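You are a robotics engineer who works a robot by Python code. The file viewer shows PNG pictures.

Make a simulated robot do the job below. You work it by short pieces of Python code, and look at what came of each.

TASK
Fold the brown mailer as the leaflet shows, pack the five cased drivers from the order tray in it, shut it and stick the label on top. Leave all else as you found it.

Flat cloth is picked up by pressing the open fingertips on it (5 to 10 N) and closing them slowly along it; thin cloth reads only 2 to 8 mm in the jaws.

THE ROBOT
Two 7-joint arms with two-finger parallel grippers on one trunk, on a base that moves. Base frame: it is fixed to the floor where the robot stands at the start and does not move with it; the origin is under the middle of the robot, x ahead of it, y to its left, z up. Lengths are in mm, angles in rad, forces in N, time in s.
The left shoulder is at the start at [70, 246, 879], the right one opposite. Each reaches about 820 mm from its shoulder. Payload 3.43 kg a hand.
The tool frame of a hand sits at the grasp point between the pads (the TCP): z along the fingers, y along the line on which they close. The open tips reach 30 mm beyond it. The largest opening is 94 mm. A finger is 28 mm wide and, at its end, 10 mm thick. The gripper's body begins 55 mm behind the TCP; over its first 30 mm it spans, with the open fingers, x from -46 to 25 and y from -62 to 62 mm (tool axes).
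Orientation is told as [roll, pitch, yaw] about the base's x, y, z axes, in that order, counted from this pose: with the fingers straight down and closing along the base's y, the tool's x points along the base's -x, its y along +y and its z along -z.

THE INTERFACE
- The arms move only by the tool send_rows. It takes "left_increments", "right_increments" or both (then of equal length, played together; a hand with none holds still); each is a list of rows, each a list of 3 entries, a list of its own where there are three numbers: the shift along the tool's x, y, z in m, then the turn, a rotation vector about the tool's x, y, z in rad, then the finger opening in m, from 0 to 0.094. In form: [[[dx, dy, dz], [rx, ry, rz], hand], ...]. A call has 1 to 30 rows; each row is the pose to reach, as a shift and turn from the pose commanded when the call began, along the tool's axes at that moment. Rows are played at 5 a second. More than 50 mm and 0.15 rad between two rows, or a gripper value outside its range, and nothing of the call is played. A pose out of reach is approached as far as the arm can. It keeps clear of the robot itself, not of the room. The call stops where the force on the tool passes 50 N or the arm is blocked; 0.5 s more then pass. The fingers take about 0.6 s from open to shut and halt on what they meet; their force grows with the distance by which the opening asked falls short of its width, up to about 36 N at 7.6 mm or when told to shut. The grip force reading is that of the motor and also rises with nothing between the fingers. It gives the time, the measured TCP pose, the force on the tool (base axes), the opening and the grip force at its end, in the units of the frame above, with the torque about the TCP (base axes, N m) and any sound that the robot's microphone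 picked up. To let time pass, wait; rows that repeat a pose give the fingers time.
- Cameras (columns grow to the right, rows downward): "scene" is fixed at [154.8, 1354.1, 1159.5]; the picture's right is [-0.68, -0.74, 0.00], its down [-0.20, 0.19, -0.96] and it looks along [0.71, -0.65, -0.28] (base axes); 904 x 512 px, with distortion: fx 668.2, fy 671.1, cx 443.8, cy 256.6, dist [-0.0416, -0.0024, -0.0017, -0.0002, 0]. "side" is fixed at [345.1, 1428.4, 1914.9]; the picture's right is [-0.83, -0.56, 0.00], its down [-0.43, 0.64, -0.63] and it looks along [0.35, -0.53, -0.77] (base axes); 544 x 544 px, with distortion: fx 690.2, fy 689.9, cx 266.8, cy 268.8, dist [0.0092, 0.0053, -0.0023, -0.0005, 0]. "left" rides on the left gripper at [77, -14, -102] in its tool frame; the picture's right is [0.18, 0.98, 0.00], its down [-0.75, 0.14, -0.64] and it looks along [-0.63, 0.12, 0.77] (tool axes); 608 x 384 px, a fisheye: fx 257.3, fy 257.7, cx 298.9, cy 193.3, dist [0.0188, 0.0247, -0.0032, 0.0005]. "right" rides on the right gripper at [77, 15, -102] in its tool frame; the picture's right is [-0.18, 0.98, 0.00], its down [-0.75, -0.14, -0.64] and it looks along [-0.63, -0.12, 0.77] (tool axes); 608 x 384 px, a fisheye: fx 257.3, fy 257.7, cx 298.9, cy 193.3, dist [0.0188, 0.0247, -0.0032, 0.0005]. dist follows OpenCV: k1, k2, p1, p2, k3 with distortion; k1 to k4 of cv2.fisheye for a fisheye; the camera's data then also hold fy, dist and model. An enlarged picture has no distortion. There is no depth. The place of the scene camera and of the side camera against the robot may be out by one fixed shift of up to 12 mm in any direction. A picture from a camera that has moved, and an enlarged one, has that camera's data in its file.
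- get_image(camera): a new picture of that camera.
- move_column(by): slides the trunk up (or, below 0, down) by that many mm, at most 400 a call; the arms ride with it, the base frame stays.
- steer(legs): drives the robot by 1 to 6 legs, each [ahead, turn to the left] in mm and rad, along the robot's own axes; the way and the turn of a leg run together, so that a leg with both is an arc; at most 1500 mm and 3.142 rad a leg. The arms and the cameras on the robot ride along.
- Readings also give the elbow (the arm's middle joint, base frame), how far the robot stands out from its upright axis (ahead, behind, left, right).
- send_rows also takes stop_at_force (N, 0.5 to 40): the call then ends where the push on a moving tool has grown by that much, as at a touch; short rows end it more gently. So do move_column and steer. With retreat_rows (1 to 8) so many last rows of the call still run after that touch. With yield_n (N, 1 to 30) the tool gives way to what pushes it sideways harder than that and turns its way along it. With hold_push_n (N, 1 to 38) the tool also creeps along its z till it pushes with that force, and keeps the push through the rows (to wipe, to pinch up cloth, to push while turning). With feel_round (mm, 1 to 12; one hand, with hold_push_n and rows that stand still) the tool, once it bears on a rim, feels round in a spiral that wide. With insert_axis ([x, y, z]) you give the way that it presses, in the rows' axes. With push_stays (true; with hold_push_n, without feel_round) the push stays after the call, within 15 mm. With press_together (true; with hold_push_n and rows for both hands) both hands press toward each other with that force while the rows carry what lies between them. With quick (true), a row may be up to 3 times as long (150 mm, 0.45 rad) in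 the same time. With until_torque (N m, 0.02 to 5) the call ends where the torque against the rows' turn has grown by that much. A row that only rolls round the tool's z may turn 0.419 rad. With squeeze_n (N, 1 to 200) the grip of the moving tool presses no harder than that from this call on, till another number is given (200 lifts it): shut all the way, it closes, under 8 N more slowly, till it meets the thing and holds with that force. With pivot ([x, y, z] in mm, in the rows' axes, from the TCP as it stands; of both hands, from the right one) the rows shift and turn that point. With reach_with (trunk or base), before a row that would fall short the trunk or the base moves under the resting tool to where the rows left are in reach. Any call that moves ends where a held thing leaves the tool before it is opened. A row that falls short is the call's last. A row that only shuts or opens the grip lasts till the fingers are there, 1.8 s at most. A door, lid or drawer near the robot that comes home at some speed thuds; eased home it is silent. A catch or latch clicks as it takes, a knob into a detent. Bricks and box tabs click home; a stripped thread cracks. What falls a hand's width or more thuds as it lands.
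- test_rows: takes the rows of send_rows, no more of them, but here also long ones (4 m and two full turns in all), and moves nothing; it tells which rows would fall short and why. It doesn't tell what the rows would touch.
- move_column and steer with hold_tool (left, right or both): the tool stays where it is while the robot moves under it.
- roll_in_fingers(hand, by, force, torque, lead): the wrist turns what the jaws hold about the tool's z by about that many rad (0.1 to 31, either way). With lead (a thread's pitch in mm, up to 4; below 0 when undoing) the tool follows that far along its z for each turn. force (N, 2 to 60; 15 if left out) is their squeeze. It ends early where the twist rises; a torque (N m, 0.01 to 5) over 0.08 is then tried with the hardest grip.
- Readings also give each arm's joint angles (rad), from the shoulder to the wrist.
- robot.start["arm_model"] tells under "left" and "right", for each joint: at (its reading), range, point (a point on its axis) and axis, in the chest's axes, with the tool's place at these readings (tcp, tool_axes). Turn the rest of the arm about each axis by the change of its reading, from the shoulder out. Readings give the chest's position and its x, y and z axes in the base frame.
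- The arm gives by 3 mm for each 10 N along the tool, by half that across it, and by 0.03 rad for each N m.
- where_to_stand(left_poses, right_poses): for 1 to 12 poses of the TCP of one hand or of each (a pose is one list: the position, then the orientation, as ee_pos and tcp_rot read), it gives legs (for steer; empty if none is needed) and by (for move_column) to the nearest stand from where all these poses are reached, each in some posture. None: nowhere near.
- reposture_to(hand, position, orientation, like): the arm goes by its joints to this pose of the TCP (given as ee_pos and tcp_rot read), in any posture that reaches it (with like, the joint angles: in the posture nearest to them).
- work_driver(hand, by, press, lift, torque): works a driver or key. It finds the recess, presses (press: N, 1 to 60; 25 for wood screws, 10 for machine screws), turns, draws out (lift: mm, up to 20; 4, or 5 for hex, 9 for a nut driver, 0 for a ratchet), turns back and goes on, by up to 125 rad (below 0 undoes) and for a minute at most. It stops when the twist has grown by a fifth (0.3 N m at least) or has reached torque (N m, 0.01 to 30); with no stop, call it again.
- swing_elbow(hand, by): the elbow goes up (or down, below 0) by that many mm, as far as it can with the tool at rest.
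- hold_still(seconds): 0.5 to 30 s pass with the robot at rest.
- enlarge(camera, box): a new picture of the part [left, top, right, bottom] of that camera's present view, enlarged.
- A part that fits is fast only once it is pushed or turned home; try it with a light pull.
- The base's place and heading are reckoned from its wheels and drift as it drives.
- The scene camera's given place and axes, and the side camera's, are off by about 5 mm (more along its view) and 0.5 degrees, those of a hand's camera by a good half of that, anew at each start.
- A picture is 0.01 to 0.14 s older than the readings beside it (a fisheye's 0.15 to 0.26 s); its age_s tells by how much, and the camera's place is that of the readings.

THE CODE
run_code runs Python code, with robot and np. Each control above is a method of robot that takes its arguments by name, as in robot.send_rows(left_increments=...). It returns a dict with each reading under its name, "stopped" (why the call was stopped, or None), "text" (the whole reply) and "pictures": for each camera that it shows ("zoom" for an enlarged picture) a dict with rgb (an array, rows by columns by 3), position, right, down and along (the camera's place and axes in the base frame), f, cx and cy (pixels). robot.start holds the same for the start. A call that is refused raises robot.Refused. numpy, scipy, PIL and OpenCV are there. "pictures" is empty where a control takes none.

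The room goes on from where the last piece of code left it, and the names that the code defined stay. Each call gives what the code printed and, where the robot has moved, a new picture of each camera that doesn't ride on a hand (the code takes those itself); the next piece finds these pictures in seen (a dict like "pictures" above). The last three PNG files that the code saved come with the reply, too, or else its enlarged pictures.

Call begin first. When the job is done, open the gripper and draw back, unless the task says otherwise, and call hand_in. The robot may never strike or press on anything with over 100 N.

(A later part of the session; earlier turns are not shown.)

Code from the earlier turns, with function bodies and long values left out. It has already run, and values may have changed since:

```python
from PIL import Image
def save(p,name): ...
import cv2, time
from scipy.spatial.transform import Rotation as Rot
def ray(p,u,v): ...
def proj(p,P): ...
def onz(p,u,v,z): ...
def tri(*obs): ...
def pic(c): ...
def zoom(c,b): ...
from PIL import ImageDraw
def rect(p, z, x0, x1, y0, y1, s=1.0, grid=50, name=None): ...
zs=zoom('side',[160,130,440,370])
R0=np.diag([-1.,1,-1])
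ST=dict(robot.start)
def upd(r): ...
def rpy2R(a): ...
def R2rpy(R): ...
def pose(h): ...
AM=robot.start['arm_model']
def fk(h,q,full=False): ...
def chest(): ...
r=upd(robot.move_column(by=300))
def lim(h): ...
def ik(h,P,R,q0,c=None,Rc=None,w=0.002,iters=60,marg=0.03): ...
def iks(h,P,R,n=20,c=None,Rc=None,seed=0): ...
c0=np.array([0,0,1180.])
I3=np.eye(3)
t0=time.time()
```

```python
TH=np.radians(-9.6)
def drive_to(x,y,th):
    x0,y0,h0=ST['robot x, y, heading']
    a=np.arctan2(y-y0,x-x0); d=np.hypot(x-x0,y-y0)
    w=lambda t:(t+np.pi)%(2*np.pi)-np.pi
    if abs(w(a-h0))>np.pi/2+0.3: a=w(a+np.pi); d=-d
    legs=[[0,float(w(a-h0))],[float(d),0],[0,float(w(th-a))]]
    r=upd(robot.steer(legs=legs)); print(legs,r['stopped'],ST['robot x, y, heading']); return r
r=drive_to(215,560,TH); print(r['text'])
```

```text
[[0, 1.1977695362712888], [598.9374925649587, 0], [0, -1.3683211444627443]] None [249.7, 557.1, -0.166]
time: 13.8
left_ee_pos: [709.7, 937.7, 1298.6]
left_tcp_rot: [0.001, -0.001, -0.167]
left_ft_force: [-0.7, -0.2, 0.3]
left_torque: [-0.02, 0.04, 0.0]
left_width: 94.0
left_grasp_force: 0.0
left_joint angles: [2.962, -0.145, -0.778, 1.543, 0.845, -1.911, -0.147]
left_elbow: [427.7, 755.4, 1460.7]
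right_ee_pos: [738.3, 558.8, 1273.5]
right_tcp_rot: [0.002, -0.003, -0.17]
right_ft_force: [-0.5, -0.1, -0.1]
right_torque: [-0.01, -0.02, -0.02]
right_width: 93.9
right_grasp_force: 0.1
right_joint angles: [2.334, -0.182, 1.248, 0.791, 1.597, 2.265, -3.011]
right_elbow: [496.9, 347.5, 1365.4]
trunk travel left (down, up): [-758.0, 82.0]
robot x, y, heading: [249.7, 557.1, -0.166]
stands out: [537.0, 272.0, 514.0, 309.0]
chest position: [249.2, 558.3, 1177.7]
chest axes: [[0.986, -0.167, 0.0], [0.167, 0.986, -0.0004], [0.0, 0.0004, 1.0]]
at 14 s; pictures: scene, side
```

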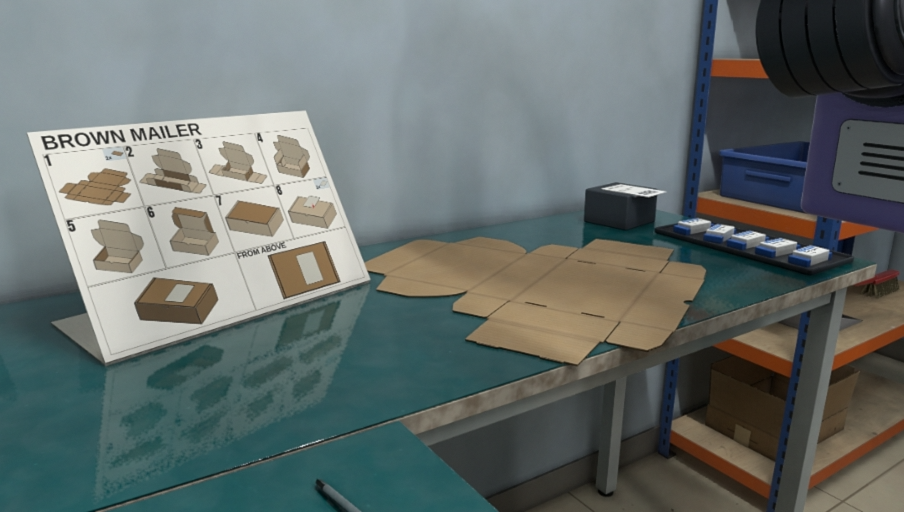

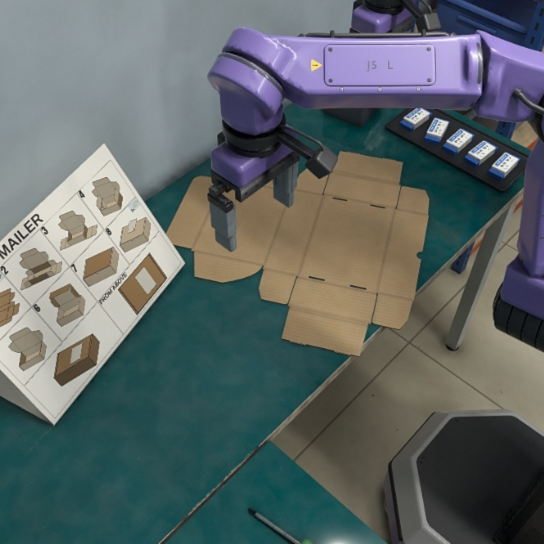

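```python
TH=-0.166
RW=Rot.from_euler('z',TH).as_matrix(); OW=np.array([250.,557,0])
def w2b(P): return np.array(P,float)@RW.T+OW
def b2w(P): return (np.array(P,float)-OW)@RW
def unit(v): v=np.array(v,float); return v/np.linalg.norm(v)
def ori(z,x):
    z=unit(z); x=np.array(x,float); x=unit(x-z*(x@z)); return np.c_[x,np.cross(z,x),z]
def RZ(d): return Rot.from_euler('z',d,degrees=True).as_matrix()
def RA(ax,d): return Rot.from_rotvec(unit(ax)*np.radians(d)).as_matrix()
def down(yaw=0): return RZ(yaw)@R0
def wpose(h):
    P,R=pose(h); return b2w(P),RW.T@R
def wf(h): return RW.T@np.array(ST[h+'_ft_force'])
def wt(h): return RW.T@np.array(ST[h+'_torque'])
GR={'left':94.,'right':94.}
def show(hs=('left','right')):
    for h in hs:
        P,R=wpose(h)
        print(h[0].upper(),'P',P.round(1),'z',R[:,2].round(2),'x',R[:,0].round(2),'F',wf(h).round(1),'T',wt(h).round(2),'w',ST[h+'_width'],'q',np.round(ST[h+'_joint angles'],2))
def repo(h,P,R,like=None):
    kw=dict(hand=h,position=w2b(P).tolist(),orientation=R2rpy(RW@R).tolist())
    if like is not None: kw['like']=[float(x) for x in like]
    r=upd(robot.reposture_to(**kw)); 
    if r['stopped']:print('stopped',r['stopped'])
    return r
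def wiks(h,P,R,n=16):
    s=iks(h,w2b(P),RW@R,n)
    for o in s[:5]:print('   ',o[0].round(2),round(o[1],2),b2w(o[2]).round())
    return s
sl=wiks('left',[400,220,1050],down(0)); print(); sr=wiks('right',[400,-220,1050],down(0))
```

```text
[ 1.65  1.14  1.69  2.2  -0.72 -2.1   1.8 ] 0.31 [ 217.  497. 1192.]
    [ 2.44  1.01  0.83  2.2  -0.71 -1.63  1.48] 0.31 [ 196.  480. 1297.]
    [-0.74  2.11 -2.26  2.2   1.42  1.67 -2.65] 0.3 [ 198.  483. 1290.]
    [ 2.72  0.8   0.52  2.2   1.75  1.36 -2.65] 0.25 [ 181.  444. 1361.]
    [ 1.62  1.14  1.71  2.2   0.97  2.12 -2.79] 0.21 [ 218.  497. 1189.]

    [ 2.44  1.01  0.83  2.2  -0.71 -1.64  1.47] 0.31 [ 194. -479. 1297.]
    [ 1.64  1.14  1.69  2.2  -0.72 -2.11  1.79] 0.31 [ 215. -496. 1192.]
    [-0.74  2.11 -2.27  2.2   1.42  1.66 -2.65] 0.3 [ 196. -482. 1290.]
    [ 2.71  0.8   0.52  2.2   1.75  1.36 -2.66] 0.25 [ 180. -443. 1360.]
    [ 1.62  1.14  1.71  2.2   0.98  2.11 -2.8 ] 0.21 [ 216. -496. 1190.]
at 14 s; pictures: none, as the robot has not moved
```

```python
qA=[1.9,0.8,1.3,2.0,-0.8,-1.8,1.6]
repo('right',[440,-200,1080],down(0),qA); repo('left',[440,200,1080],down(0),qA); show()
L=pic('left');R_=pic('right');save(L,'l.png');save(R_,'r.png')
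```

```text
L P [ 440.8  200.8 1080.5] z [-0.  0. -1.] x [-1. -0.  0.] F [0.  0.  0.4] T [ 0.02 -0.01  0.03] w 94.0 q [ 2.14  0.96  1.21  2.02 -0.64 -1.87  1.6 ]
R P [ 439.8 -200.3 1078.8] z [ 0.  0. -1.] x [-1. -0. -0.] F [-0.4 -0.1  0. ] T [ 0.04 -0.03  0.03] w 93.9 q [ 2.14  0.96  1.22  2.02 -0.64 -1.86  1.59]
at 23 s; pictures: scene, side, l.png, r.png
```

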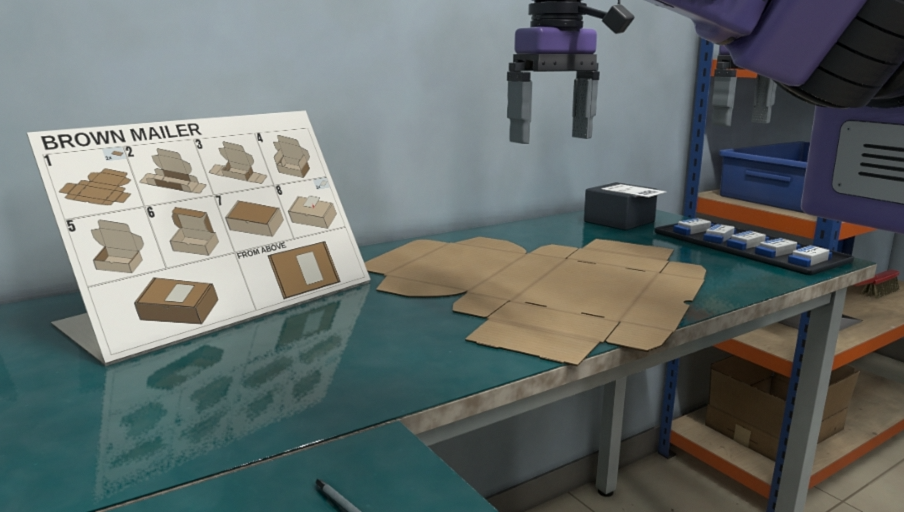

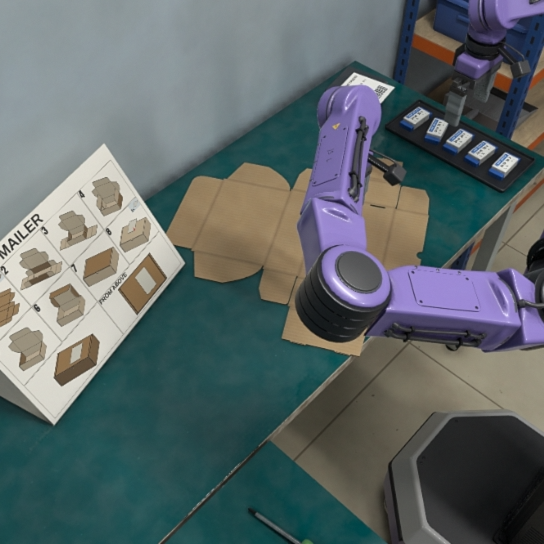

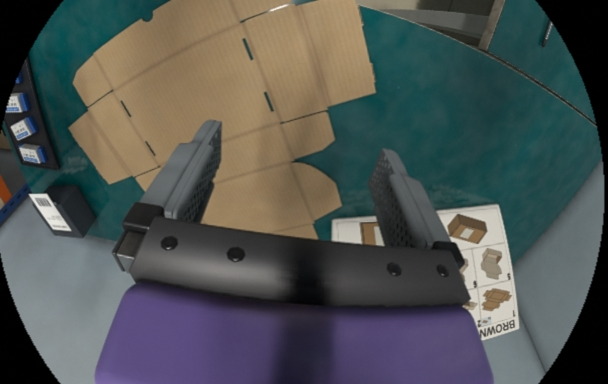

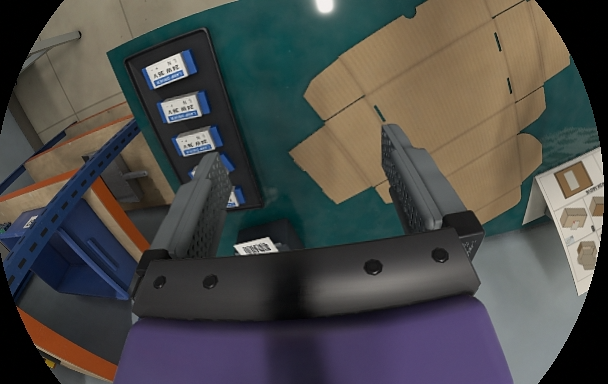

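```python
save(zoom('scene',[470,0,670,150]),'z0.png')
def rectw(p,z,x0,x1,y0,y1,s=1.0,grid=50,name=None):
    xs=np.arange(x1,x0,-1/s); ys=np.arange(y1,y0,-1/s)
    X,Y=np.meshgrid(xs,ys,indexing='ij')
    uv=proj(p,w2b(np.c_[X.ravel(),Y.ravel(),np.full(X.size,z)])).astype(np.float32)
    im=cv2.remap(p['rgb'],uv[:,0].reshape(X.shape),uv[:,1].reshape(X.shape),cv2.INTER_CUBIC)
    I=Image.fromarray(im); d=ImageDraw.Draw(I,'RGBA')
    if grid:
        for x in np.arange(np.ceil(x0/grid)*grid,x1,grid):
            d.line([(0,(x1-x)*s),(I.size[0],(x1-x)*s)],fill=(255,255,0,50)); d.text((2,(x1-x)*s),str(int(x)),fill=(255,255,0,255))
        for y in np.arange(np.ceil(y0/grid)*grid,y1,grid):
            d.line([((y1-y)*s,0),((y1-y)*s,I.size[1])],fill=(255,255,0,50)); d.text(((y1-y)*s+2,2),str(int(y)),fill=(255,255,0,255))
    if name: I.save(name)
    return I
rectw(L,823,250,900,-450,400,1.2,50,'a.png');rectw(R_,823,250,900,-450,400,1.2,50,'b.png')
```

```text
at 23 s; pictures: z0.png, a.png, b.png
```

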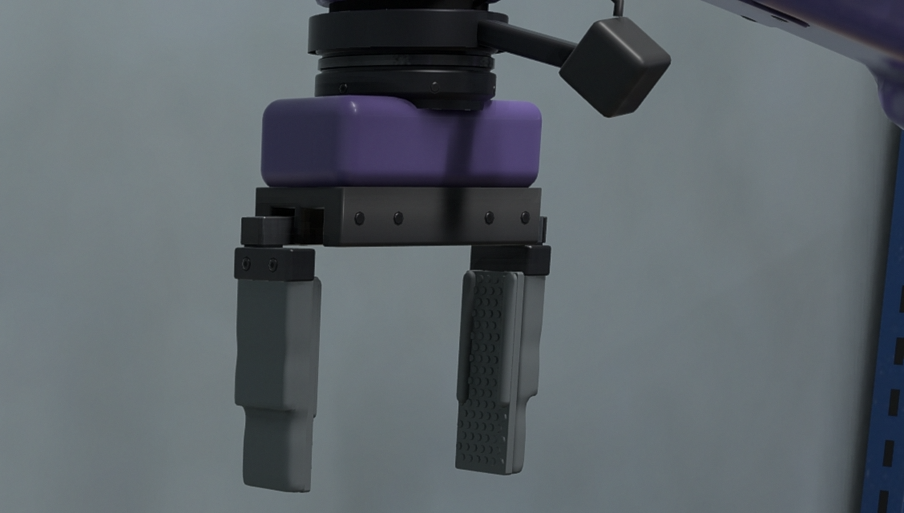

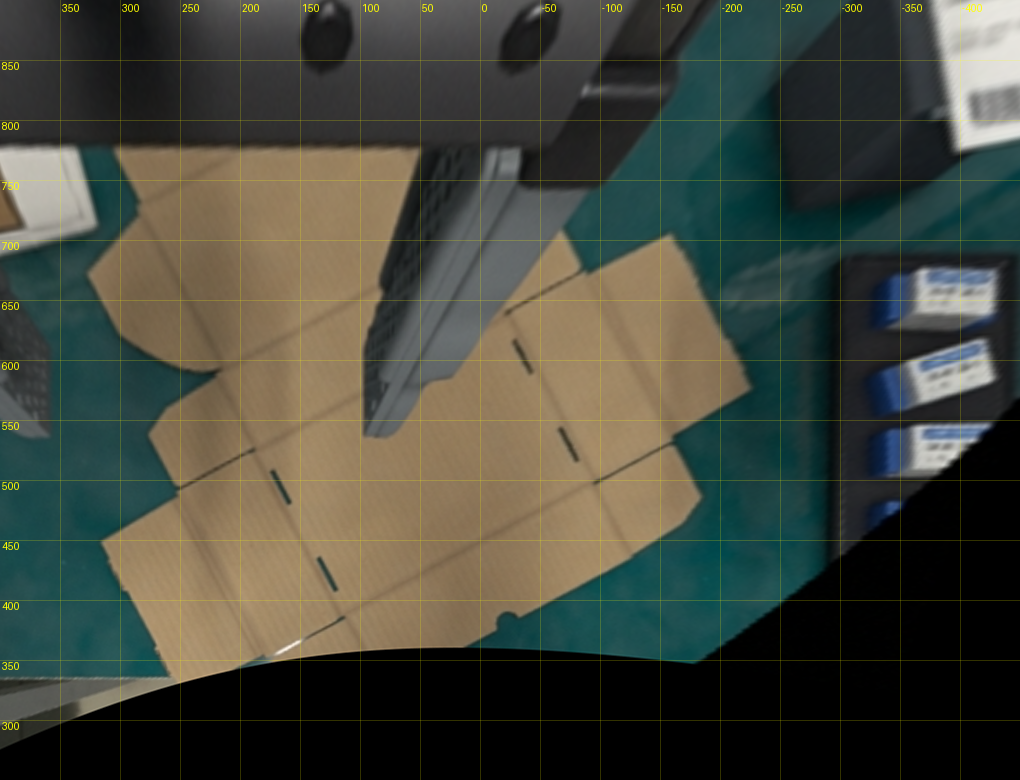

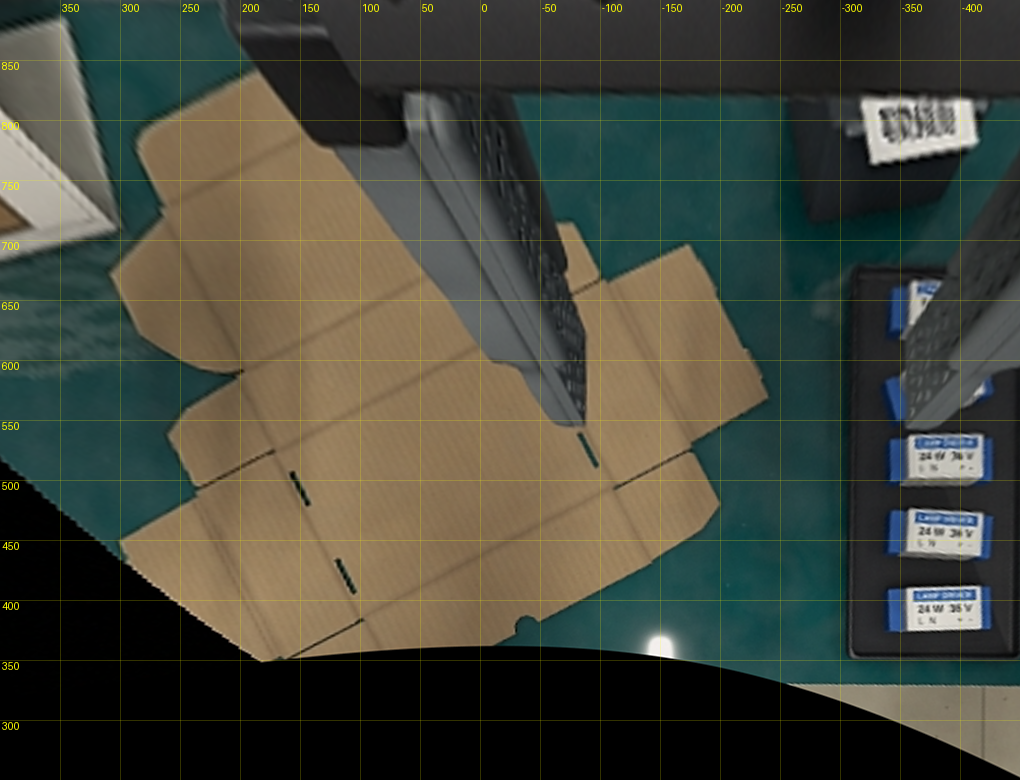

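```python
CMD={}
def sync(h): CMD[h]=wpose(h)
sync('left');sync('right')
def interp(A,B,t):
    rv=Rot.from_matrix(B[1]@A[1].T).as_rotvec()
    return A[0]+(B[0]-A[0])*t, Rot.from_rotvec(rv*t).as_matrix()@A[1]
def nsteps(A,B,step,astep):
    return max(1,int(np.ceil(max(np.linalg.norm(B[0]-A[0])/step,np.linalg.norm(Rot.from_matrix(B[1]@A[1].T).as_rotvec())/astep)-1e-6)))
def norm_wp(h,wps):
    out=[];P,R=CMD[h];g=GR[h]
    for w in wps:
        if not isinstance(w,tuple): w=(w,)
        if w[0] is not None:P=np.array(w[0],float)
        if len(w)>1 and w[1] is not None:R=w[1]
        if len(w)>2 and w[2] is not None:g=w[2]
        out.append((P,R,g))
    return out
LOG=[]
def mv(left=None,right=None,step=25,astep=0.1,hold=0,quiet=False,test=False,**kw):
    W={h:norm_wp(h,w) for h,w in(('left',left),('right',right)) if w is not None}
    n=max(len(w) for w in W.values())
    for h in W: W[h]=W[h]+[W[h][-1]]*(n-len(W[h]))
    D={h:[] for h in W};prev={h:(*CMD[h],GR[h]) for h in W}
    for i in range(n):
        k=max(nsteps(prev[h],W[h][i],step,astep) for h in W)
        for h in W:
            for j in range(1,k+1): D[h].append((*interp(prev[h],W[h][i],j/k),W[h][i][2]))
            prev[h]=W[h][i]
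    for h in W: D[h]+= [D[h][-1]]*hold
    N=len(next(iter(D.values())));r=None
    def rows(h,seg):
        P0,Rr=CMD[h]
        return [[(Rr.T@(p-P0)/1000).tolist(),Rot.from_matrix(Rr.T@R).as_rotvec().tolist(),float(np.clip(g,0,94))/1000] for p,R,g in seg]
    if test:
        idx=np.unique(np.linspace(0,N-1,min(N,30)).round().astype(int))
        r=robot.test_rows(**{h+'_increments':rows(h,[D[h][i] for i in idx]) for h in W});print(r['text']);return r
    nch=int(np.ceil(N/30));sz=int(np.ceil(N/nch))
    for s in range(0,N,sz):
        r=upd(robot.send_rows(**{h+'_increments':rows(h,D[h][s:s+sz]) for h in W},**kw));LOG.append(r['text'])
        for h in W:
            e=D[h][s:s+sz][-1];GR[h]=e[2]
            if r['stopped'] or any(k in kw for k in('yield_n','hold_push_n')): sync(h)
            else:
                CMD[h]=(e[0],e[1]); err=np.linalg.norm(wpose(h)[0]-e[0])
                if err>6: print('!!',h,'off by',(wpose(h)[0]-e[0]).round(1))
        extra=[l for l in r['text'].split('\n') if not l.startswith(('time','left_','right_','trunk','robot x','stands','chest'))]
        if extra and not quiet: print('>>',' | '.join(extra))
        if r['stopped']: break
    return r
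def rel(h,d): return CMD[h][0]+np.array(d,float)
def grip(h,g,n=4,**kw): return mv(**{h:[(None,None,g)]},hold=n,**kw)
def still(t=1.0):
    r=upd(robot.hold_still(seconds=t));return r
def touch(h,d,f=3,step=3,**kw):
    return mv(**{h:[rel(h,d)]},step=step,stop_at_force=f,**kw)
mv(right=[([470,-20,1000],down(0),0),([470,-20,875],)]);show(['right'])
r=touch('right',[0,0,-50],3);print(r['text'])
```

```text
>> right joints allow a turn about the tool's z of: [2.094, -4.887]
R P [468.7 -18.7 872.9] z [ 0.   -0.01 -1.  ] x [-1.  0. -0.] F [-0.5  0.3  0.8] T [ 0.01  0.   -0.02] w 0.0 q [ 1.68  0.29  1.13  1.62 -1.09 -1.38  1.68]
>> right joints allow a turn about the tool's z of: [2.094, -4.712] | stopped in row 17 (right hand): the force on the tool changed by as much as was asked; the commanded pose now lies on the row's line, as far along as the tool got
time: 29.8
left_ee_pos: [717.8, 682.2, 1080.3]
left_tcp_rot: [0.004, 0.001, -0.167]
left_ft_force: [-0.3, 0.6, -0.2]
left_torque: [-0.01, 0.05, -0.02]
left_width: 94.0
left_grasp_force: 0.0
left_joint angles: [2.133, 0.956, 1.206, 2.023, -0.654, -1.857, 1.592]
left_elbow: [558.9, 979.8, 1271.7]
right_ee_pos: [711.3, 460.5, 833.4]
right_tcp_rot: [-0.008, -0.002, -0.169]
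right_ft_force: [0.2, -0.1, 0.2]
right_torque: [-0.01, 0.0, 0.02]
right_width: 0.0
right_grasp_force: 26.7
right_joint angles: [1.581, 0.269, 1.107, 1.557, -1.187, -1.314, 1.653]
right_elbow: [551.8, 204.4, 1170.2]
right joints allow a turn about the tool's z of: [2.094, -4.712]
trunk travel left (down, up): [-762.0, 78.0]
robot x, y, heading: [249.7, 557.1, -0.166]
stands out: [524.0, 272.0, 540.0, 370.0]
chest position: [249.4, 557.2, 1182.3]
chest axes: [[0.9861, -0.1664, -0.0001], [0.1664, 0.9861, -0.0001], [0.0001, 0.0, 1.0]]
stopped in row 17 (right hand): the force on the tool changed by as much as was asked; the commanded pose now lies on the row's line, as far along as the tool got
at 30 s; pictures: scene, side
```

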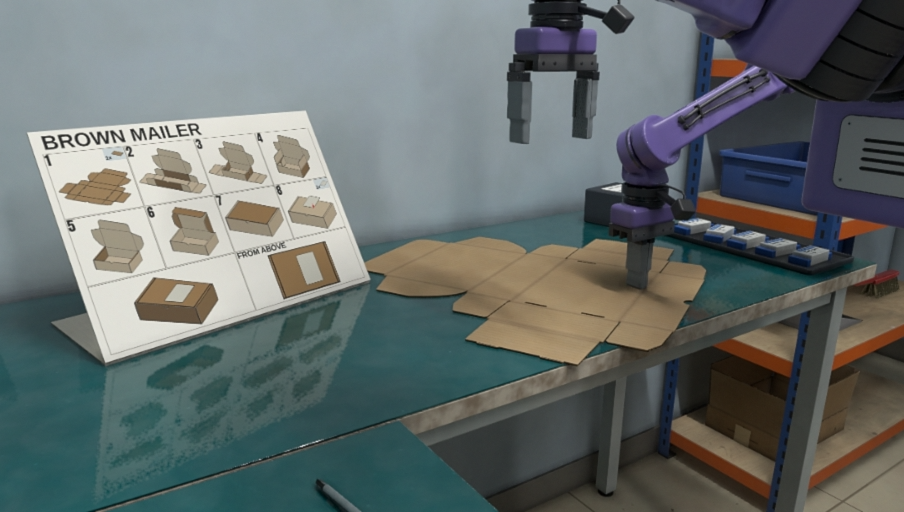

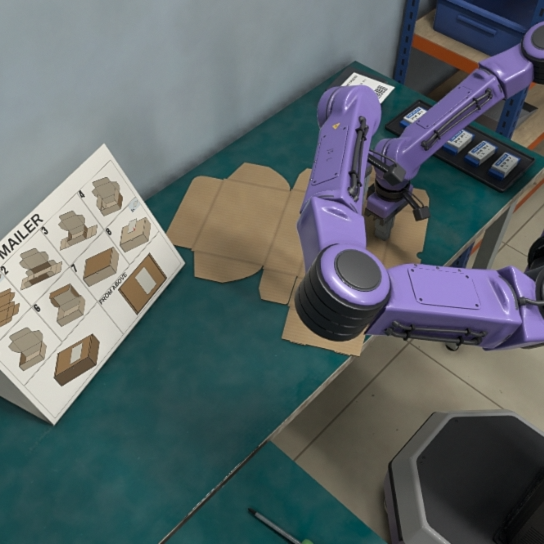

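```python
for i in range(6):
    mv(right=[rel('right',[0,0,-0.7])],hold=3,quiet=True)
    print(CMD['right'][0][2].round(1),wpose('right')[0].round(1),wf('right').round(1))
    if wf('right')[2]>8:break
print(LOG[-1])
```

```text
832.7 [470.6 -19.2 833.4] [0.9 1.3 3.2]
832.0 [469.  -20.8 833.8] [0.  2.1 2.9]
831.3 [469.  -20.9 833.8] [-0.3  2.   6.3]
830.6 [469.  -20.9 833.7] [-1.1  3.1  7. ]
829.9 [469.  -20.8 833.7] [-1.6  0.4  6.9]
829.2 [469.  -20.8 833.7] [-0.6 -0.3  9.7]
time: 35.2
left_ee_pos: [715.5, 681.7, 1080.0]
left_tcp_rot: [0.004, -0.001, -0.167]
left_ft_force: [-0.1, -0.7, -0.1]
left_mean force: [-0.13, 0.19, 0.13]
left_torque: [0.04, 0.0, -0.01]
left_width: 94.0
left_grasp_force: 0.0
left_joint angles: [2.133, 0.956, 1.206, 2.023, -0.654, -1.857, 1.592]
left_elbow: [558.9, 979.8, 1271.7]
right_ee_pos: [709.1, 459.0, 833.7]
right_tcp_rot: [-0.004, -0.002, -0.17]
right_ft_force: [-0.6, -0.2, 9.7]
right_mean force: [-2.08, 0.28, 9.36]
right_torque: [0.03, 0.1, -0.02]
right_width: 0.0
right_grasp_force: 27.7
right_joint angles: [1.581, 0.269, 1.103, 1.553, -1.185, -1.311, 1.648]
right_elbow: [553.6, 205.7, 1170.1]
right joints allow a turn about the tool's z of: [2.094, -4.712]
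trunk travel left (down, up): [-762.0, 78.0]
robot x, y, heading: [249.7, 557.1, -0.166]
stands out: [523.0, 272.0, 540.0, 371.0]
chest position: [248.6, 557.2, 1182.2]
chest axes: [[0.9861, -0.1664, 0.0011], [0.1664, 0.9861, -0.0001], [-0.0011, 0.0003, 1.0]]
at 35 s; pictures: scene, side
```

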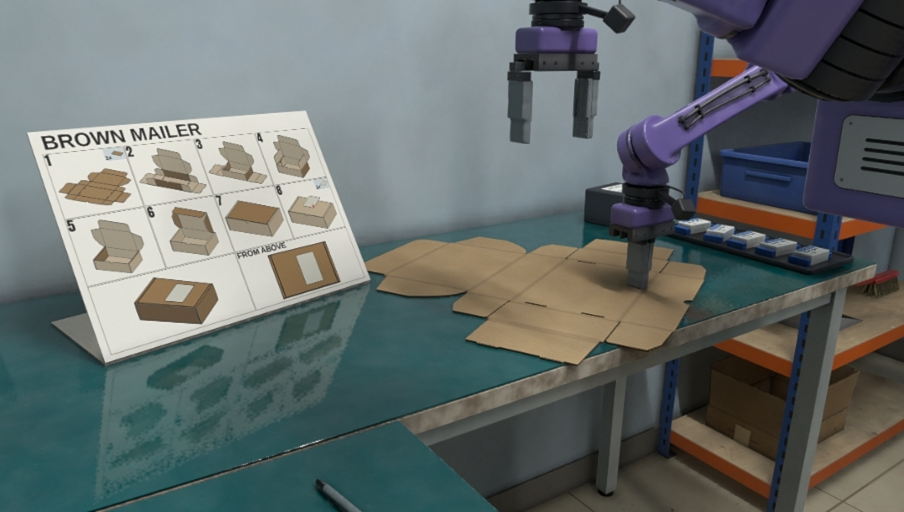

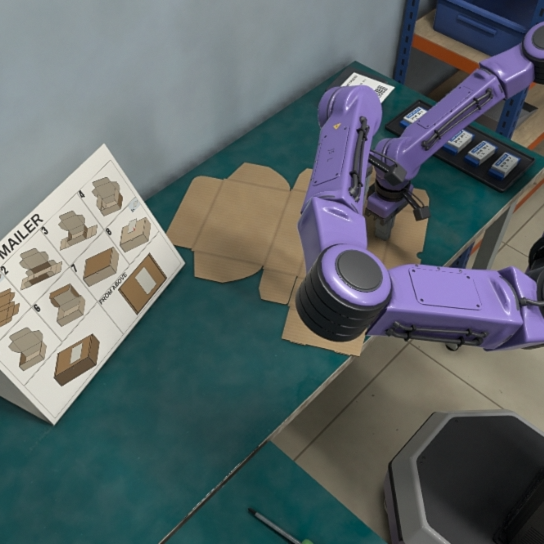

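```python
def mf(h):
    k=h+'_mean force'
    return RW.T@np.array(ST[k]) if k in ST else wf(h)
def upd(r):
    for h in('left','right'): ST.pop(h+'_mean force',None)
    for k,v in r.items():
        if k not in('pictures',): ST[k]=v
    return r
ZB=803.7
mv(right=[rel('right',[0,0,30])],quiet=True); sync('right')
CAL=[]
def shot(h):
    still(0.5);p=pic(h);p['tool']=pose(h);p['cam']=h;CAL.append(p);return p
mv(left=[([380,330,1080],down(0))],right=[([450,0,980],down(0),94)],quiet=True);shot('right')
for P,yw in [([500,-60,980],90),([520,-40,1030],180),([480,-20,930],45),([430,0,1030],-45)]:
    mv(right=[(P,down(yw))],quiet=True,astep=0.14);shot('right')
mv(right=[([380,-250,1080],down(0))],quiet=True)
for P,yw in [([450,70,980],0),([500,130,980],-90),([540,70,1030],-180),([470,90,930],-45),([440,50,1030],45)]:
    mv(left=[(P,down(yw))],quiet=True,astep=0.14);shot('left')
mv(left=[([380,250,1080],down(0))],quiet=True);show()
Image.fromarray(np.vstack([np.hstack([CAL[i]['rgb'],CAL[i+5]['rgb']]) for i in range(5)])).save('a.png')
```

```text
L P [ 378.5  250.4 1077.8] z [ 0. -0. -1.] x [-1. -0. -0.] F [ 0.3 -0.4 -0.2] T [-0.    0.02 -0.01] w 94.0 q [ 2.33  1.23  1.08  2.26 -0.61 -1.95  1.61]
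R P [ 382.8 -250.3 1079.5] z [-0.  0. -1.] x [-1. -0.  0.] F [ 0.8  0.7 -0.1] T [-0.   -0.03  0.02] w 93.5 q [ 2.24  1.23  1.16  2.24 -0.6  -1.98  1.63]
at 78 s; pictures: scene, side, a.png
```

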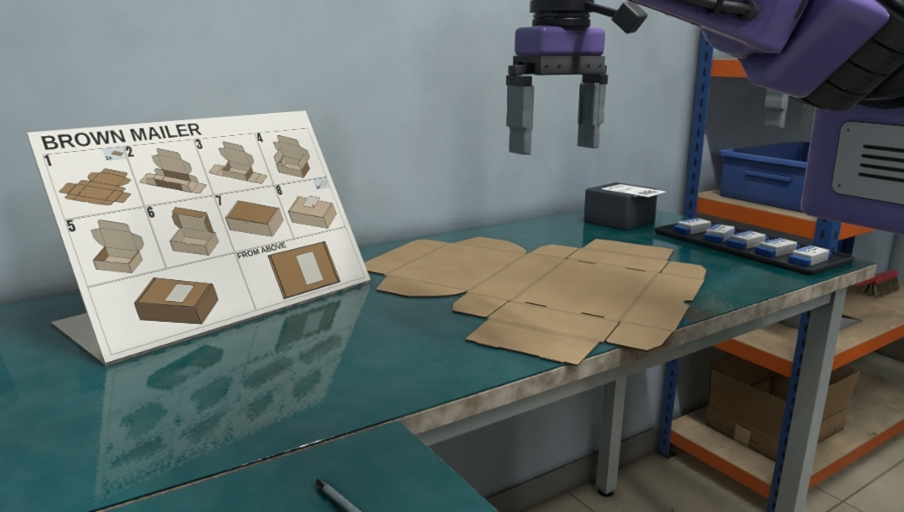

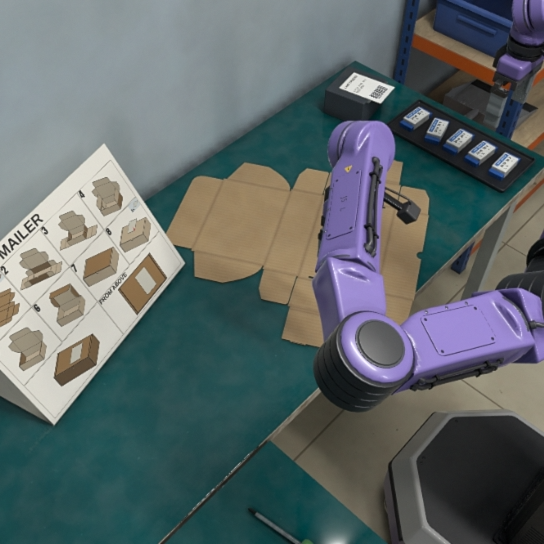

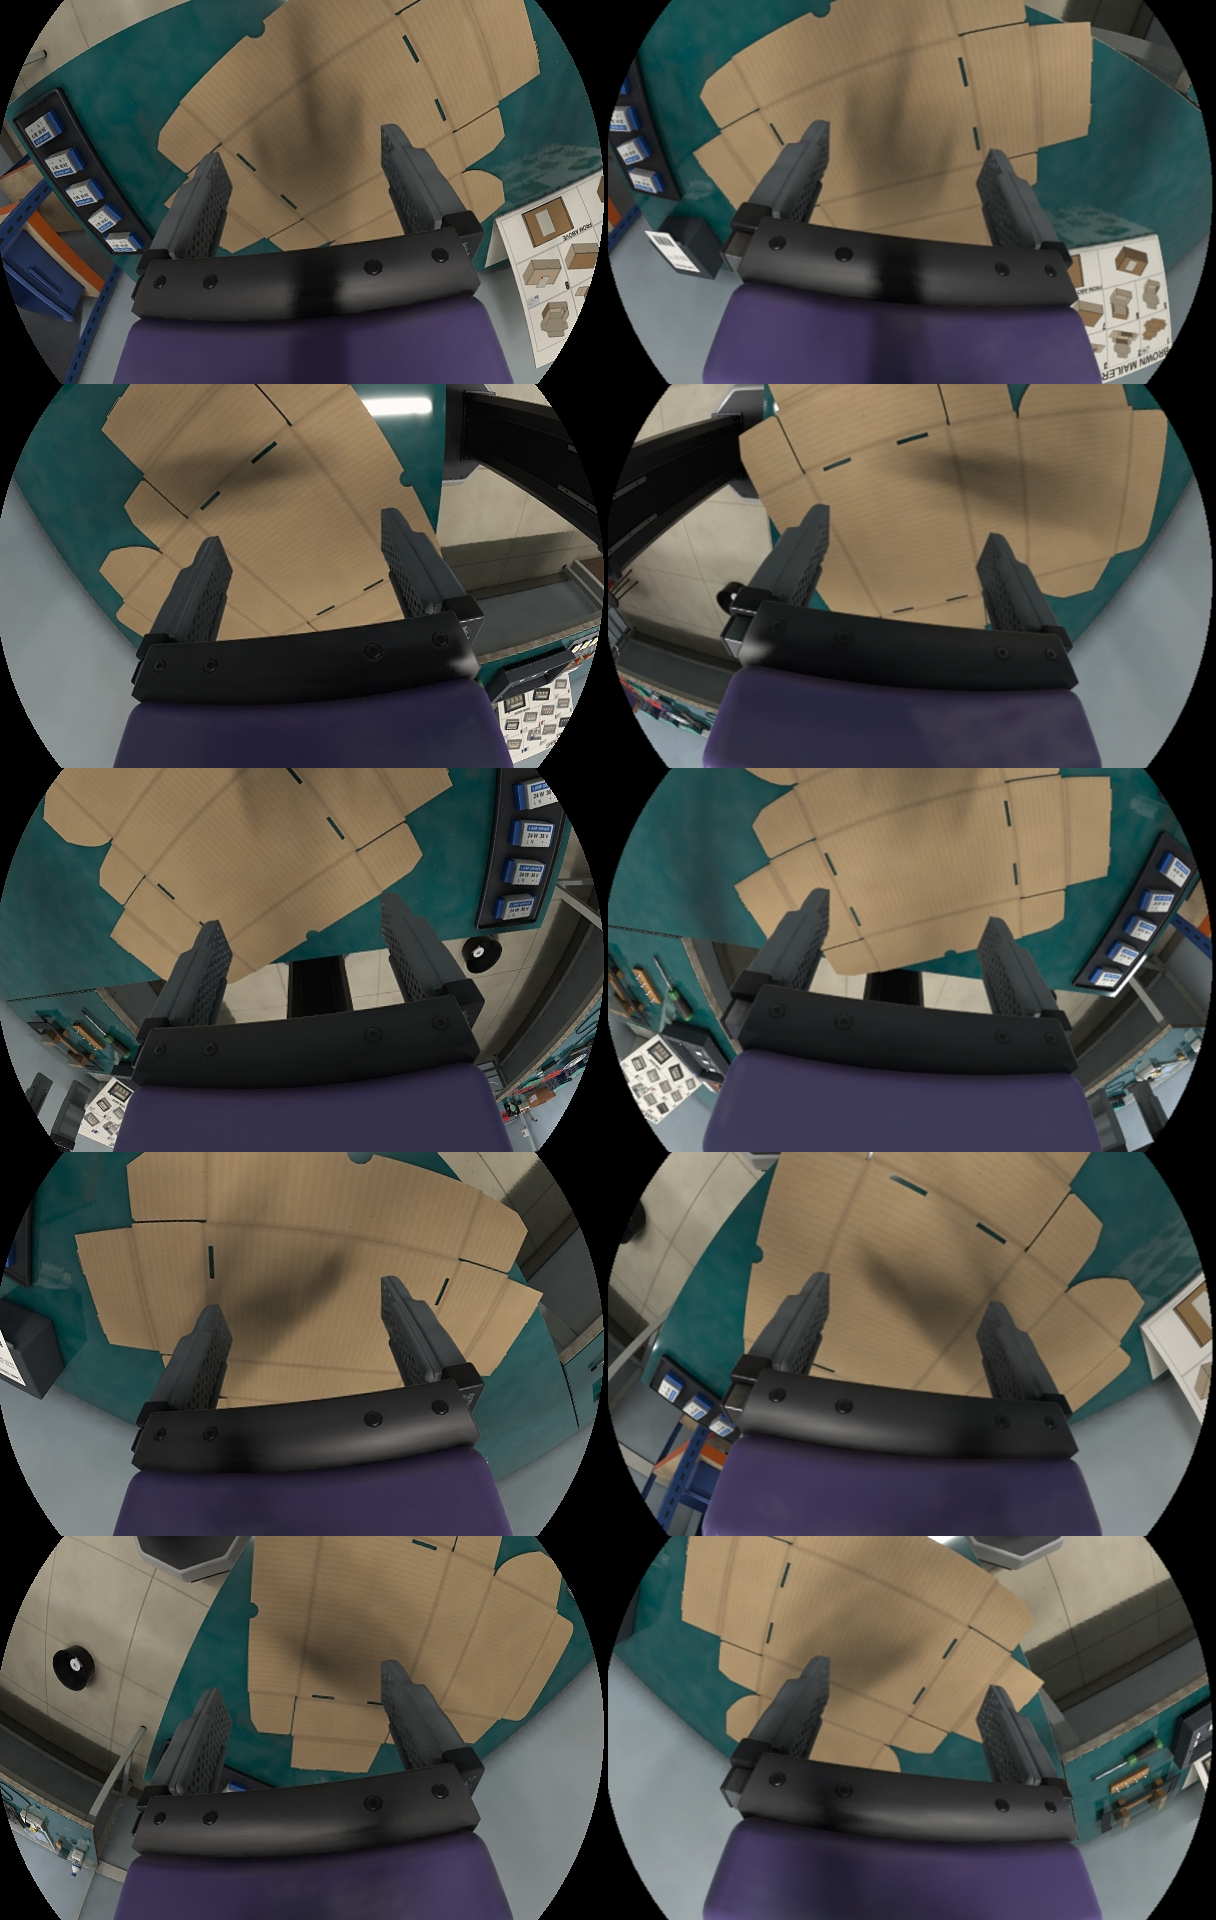

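```python
def rectf(p,O,ex,ey,a0,a1,b0,b1,s=2.0,grid=20,name=None,alpha=50):
    # picture: up=+a (ex), left=+b (ey); O,ex,ey in base frame
    xs=np.arange(a1,a0,-1/s); ys=np.arange(b1,b0,-1/s)
    X,Y=np.meshgrid(xs,ys,indexing='ij')
    uv=proj(p,np.array(O)+X.reshape(-1,1)*np.array(ex)+Y.reshape(-1,1)*np.array(ey)).astype(np.float32)
    im=cv2.remap(p['rgb'],uv[:,0].reshape(X.shape),uv[:,1].reshape(X.shape),cv2.INTER_CUBIC)
    I=Image.fromarray(im); d=ImageDraw.Draw(I,'RGBA')
    if grid:
        for x in np.arange(np.ceil(a0/grid)*grid,a1,grid):
            d.line([(0,(a1-x)*s),(I.size[0],(a1-x)*s)],fill=(255,255,0,alpha)); d.text((2,(a1-x)*s),str(int(x)),fill=(255,255,0,255))
        for y in np.arange(np.ceil(b0/grid)*grid,b1,grid):
            d.line([((b1-y)*s,0),((b1-y)*s,I.size[1])],fill=(255,255,0,alpha)); d.text(((b1-y)*s+2,2),str(int(y)),fill=(255,255,0,255))
    if name: I.save(name)
    return I
zz=808
cs=np.array([onz(zs,*proj(zs,[x,y,820])[0],zz) for x,y in[(781.5,665.4),(858.5,433.8),(702.3,382.3),(624.6,613)]])
O=cs.mean(0);ey=unit(cs[0]-cs[1]+cs[3]-cs[2]);ex=np.cross(ey,[0,0,1]);print(O,ex,cs)
rectf(zs,O,ex,ey,-170,130,-300,20,3.4,20,'a.png',25);rectf(zs,O,ex,ey,100,400,-300,20,3.4,20,'b.png',25);rectf(zs,O,ex,ey,-170,400,-300,300,1.8,50,'c.png')
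```

```text
[746.019 513.629 808.   ] [ 0.948  0.317 -0.   ] [[786.235 656.954 808.   ]
 [864.055 422.828 808.   ]
 [706.157 370.759 808.   ]
 [627.627 603.973 808.   ]]
at 78 s; pictures: a.png, b.png, c.png
```

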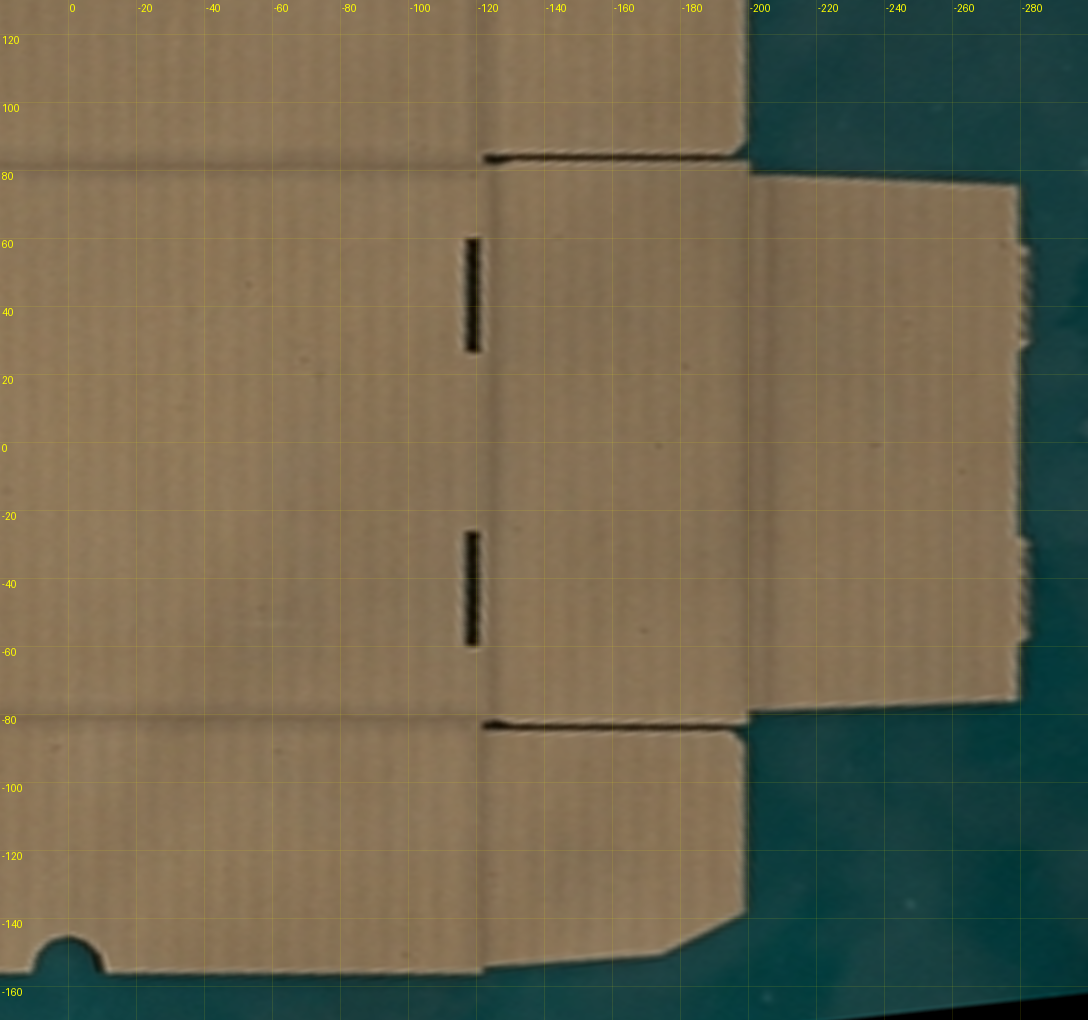

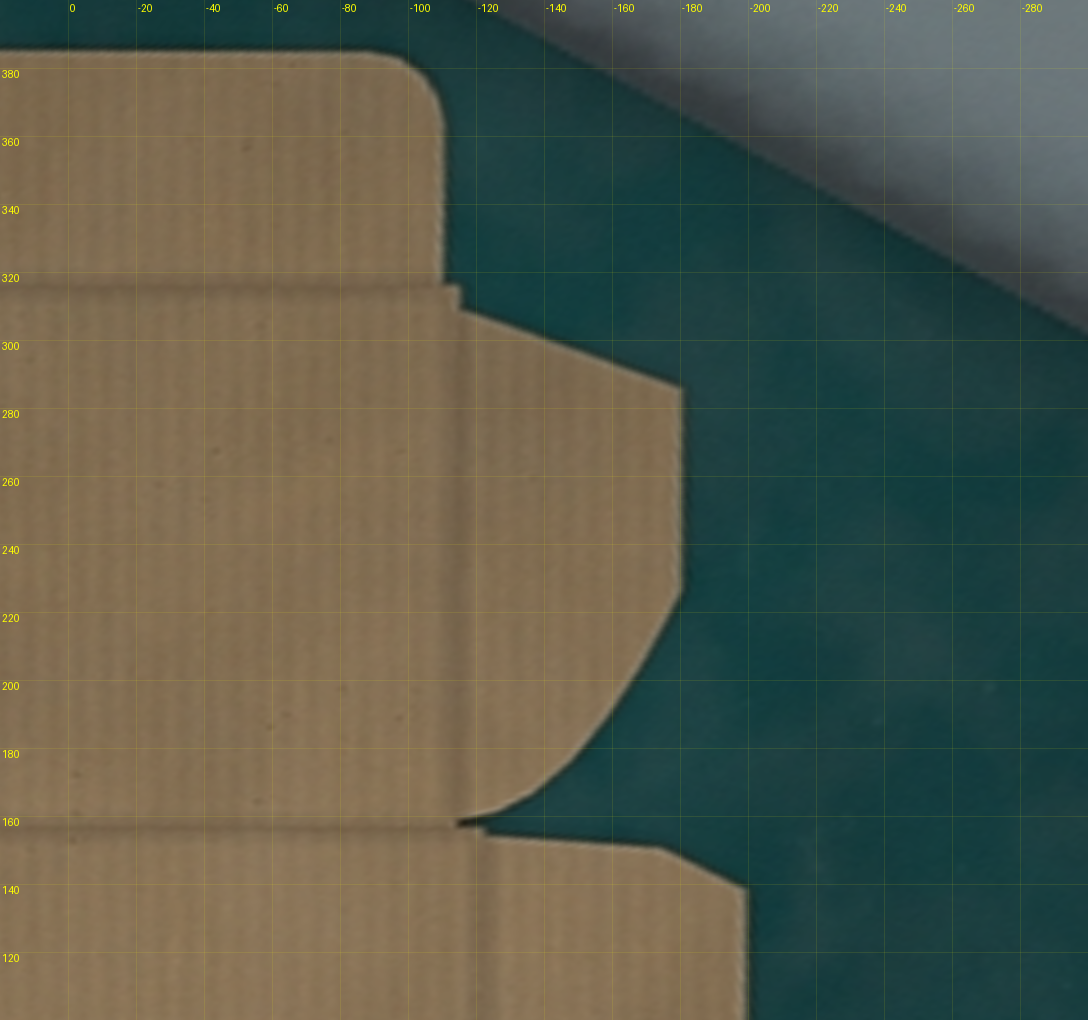

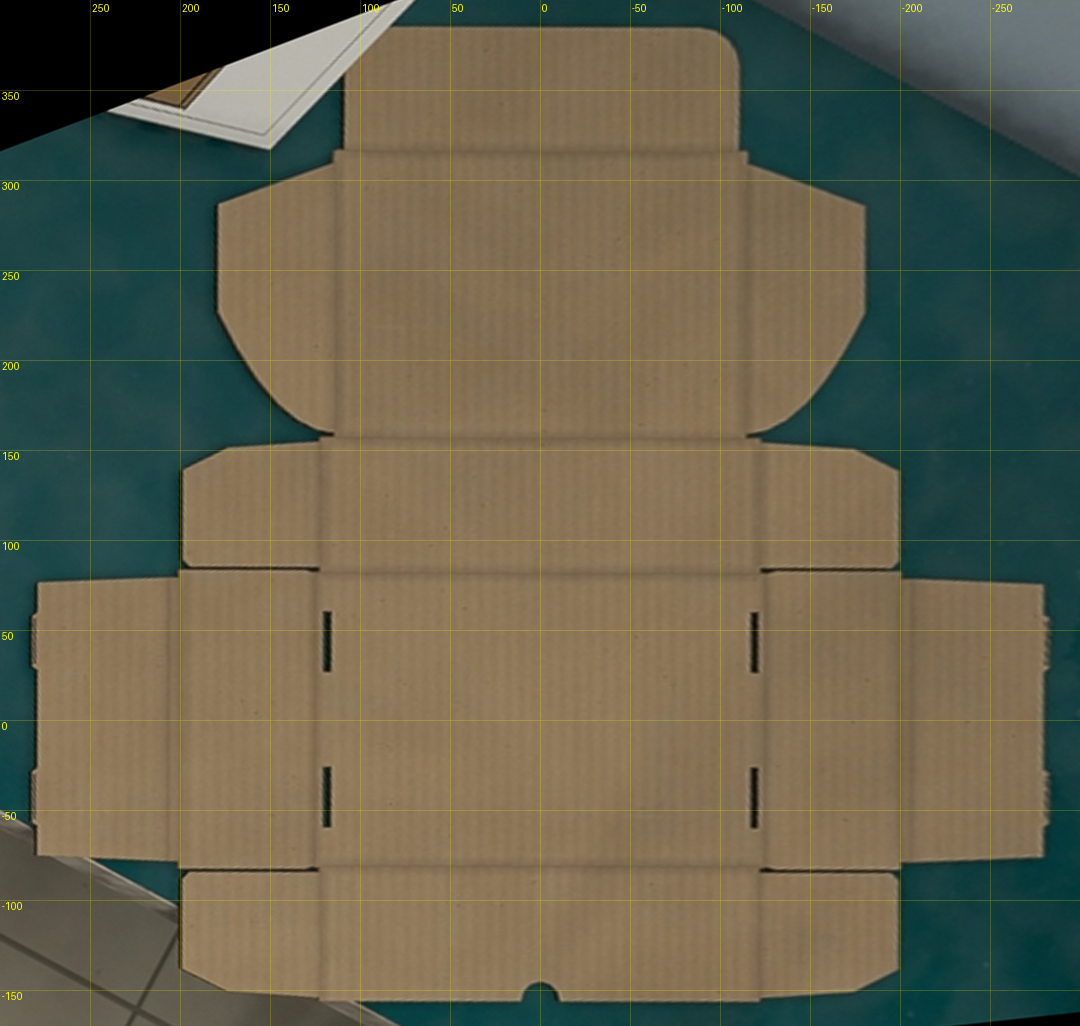

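```python
from scipy.ndimage import map_coordinates, gaussian_filter
half=[(-156,11),(-156,122),(-154.5,122),(-151,175),(-138.5,199.5),(-88,199.5),(-84.5,194),(-82.5,200.5),(-79,200.5),(-76,279.5),(-58,279.5),(-57,282.7),(-29,282.7),(-28,279.5),(28,279.5),(29,282.7),(57,282.7),(58,279.5),(76,279.5),(79,200.5),(82.5,200.5),(84.5,194),(88,199.5),(138.5,199.5),(151,175),(154.5,122),(157,122),(158.5,115),(161,126),(167,137),(177,148),(190,159),(207,170),(226,180.5),(286,180.5),(309,115),(316,115),(316,110.5),(363,110.5),(374,107.5),(382,99),(385,88)]
OUT=np.array(half+[(a,-b) for a,b in half[::-1]],float)
def samples(poly,ds=5,minlen=14):
    S=[];N=[]
    for i in range(len(poly)):
        a,b=poly[i],poly[(i+1)%len(poly)];l=np.linalg.norm(b-a)
        if l<minlen or (abs(a[0]+156)<.1 and abs(b[0]+156)<.1 and l<23):continue
        d=(b-a)/l
        for t in np.arange(4,l-3.9,ds):S.append(a+d*t);N.append([-d[1],d[0]])
    return np.array(S),np.array(N)
SP,SN=samples(OUT); print(len(SP),SP[0],SN[0])
def b3(ab,bp,z=None):
    c,s=np.cos(bp[2]),np.sin(bp[2]);ab=np.atleast_2d(ab)
    return np.c_[bp[0]+c*ab[:,0]-s*ab[:,1],bp[1]+s*ab[:,0]+c*ab[:,1],np.full(len(ab),ZB if z is None else z)]
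CORR={c:np.zeros(6) for c in('left','right','scene','side')}
def corr(p,cam,x=None):
    x=CORR[cam] if x is None else x
    A=np.array([p['right'],p['down'],p['along']],float).T
    A2=A@Rot.from_rotvec(x[3:]).as_matrix();q=dict(p)
    q['position']=np.array(p['position'])+A@x[:3];q['right'],q['down'],q['along']=A2.T
    return q
def chan(p):
    im=p['rgb'].astype(np.float32);return im[...,0],im[...,0]-im[...,2],im[...,1]-im[...,0]
def edges(p,P,Nn,rng):
    # find brown->other edges along outward normals (3D points P, 3D normals Nn)
    r,rb,gr=chan(p);ts=np.arange(-rng-4,rng+4.01,0.25)
    uv=proj(p,(P[:,None,:]+ts[None,:,None]*Nn[:,None,:]).reshape(-1,3))
    f=lambda im:map_coordinates(im,[uv[:,1],uv[:,0]],order=1,cval=np.nan).reshape(len(P),-1)
    pr,prb,pg=f(r),f(rb),f(gr);uv=uv.reshape(len(P),-1,2)
    g=np.gradient(gaussian_filter(np.nan_to_num(pr),(0,2)),axis=1);k=np.argmin(g[:,16:-16],1)+16;ii=np.arange(len(P))
    ok=~np.isnan(pr).any(1)&(prb[ii,k-14]>25)&(pr[ii,k+14]<0.45*pr[ii,k-14])&(pg[ii,np.minimum(k+16,len(ts)-1)]>12)&(k>17)&(k<len(ts)-18)
    return ok,uv[ii,k]
def unproj(p,uv,z):
    fx=p['f'];fy=p.get('fy',fx);K=np.array([[fx,0,p['cx']],[0,fy,p['cy']],[0,0,1.]]);pt=np.array(uv,float).reshape(-1,1,2)
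    if 'dist' in p and 'fish' in str(p.get('model')): xy=cv2.fisheye.undistortPoints(pt,K,np.array(p['dist'],float).reshape(4,1))[:,0]
    elif 'dist' in p: xy=cv2.undistortPoints(pt,K,np.array(p['dist'],float))[:,0]
    else: xy=(pt[:,0]-[p['cx'],p['cy']])/fx
    d=np.c_[xy,np.ones(len(xy))]@np.array([p['right'],p['down'],p['along']]);o=np.array(p['position'])
    return o+d*((z-o[2])/d[:,2])[:,None]
rectw(CAL[0],ZB,250,900,-450,400,1.2,50,'a.png');rectw(CAL[7],ZB,250,900,-450,400,1.2,50,'b.png')
```

```text
364 [-156.   15.] [-1.  0.]
at 78 s; pictures: a.png, b.png
```

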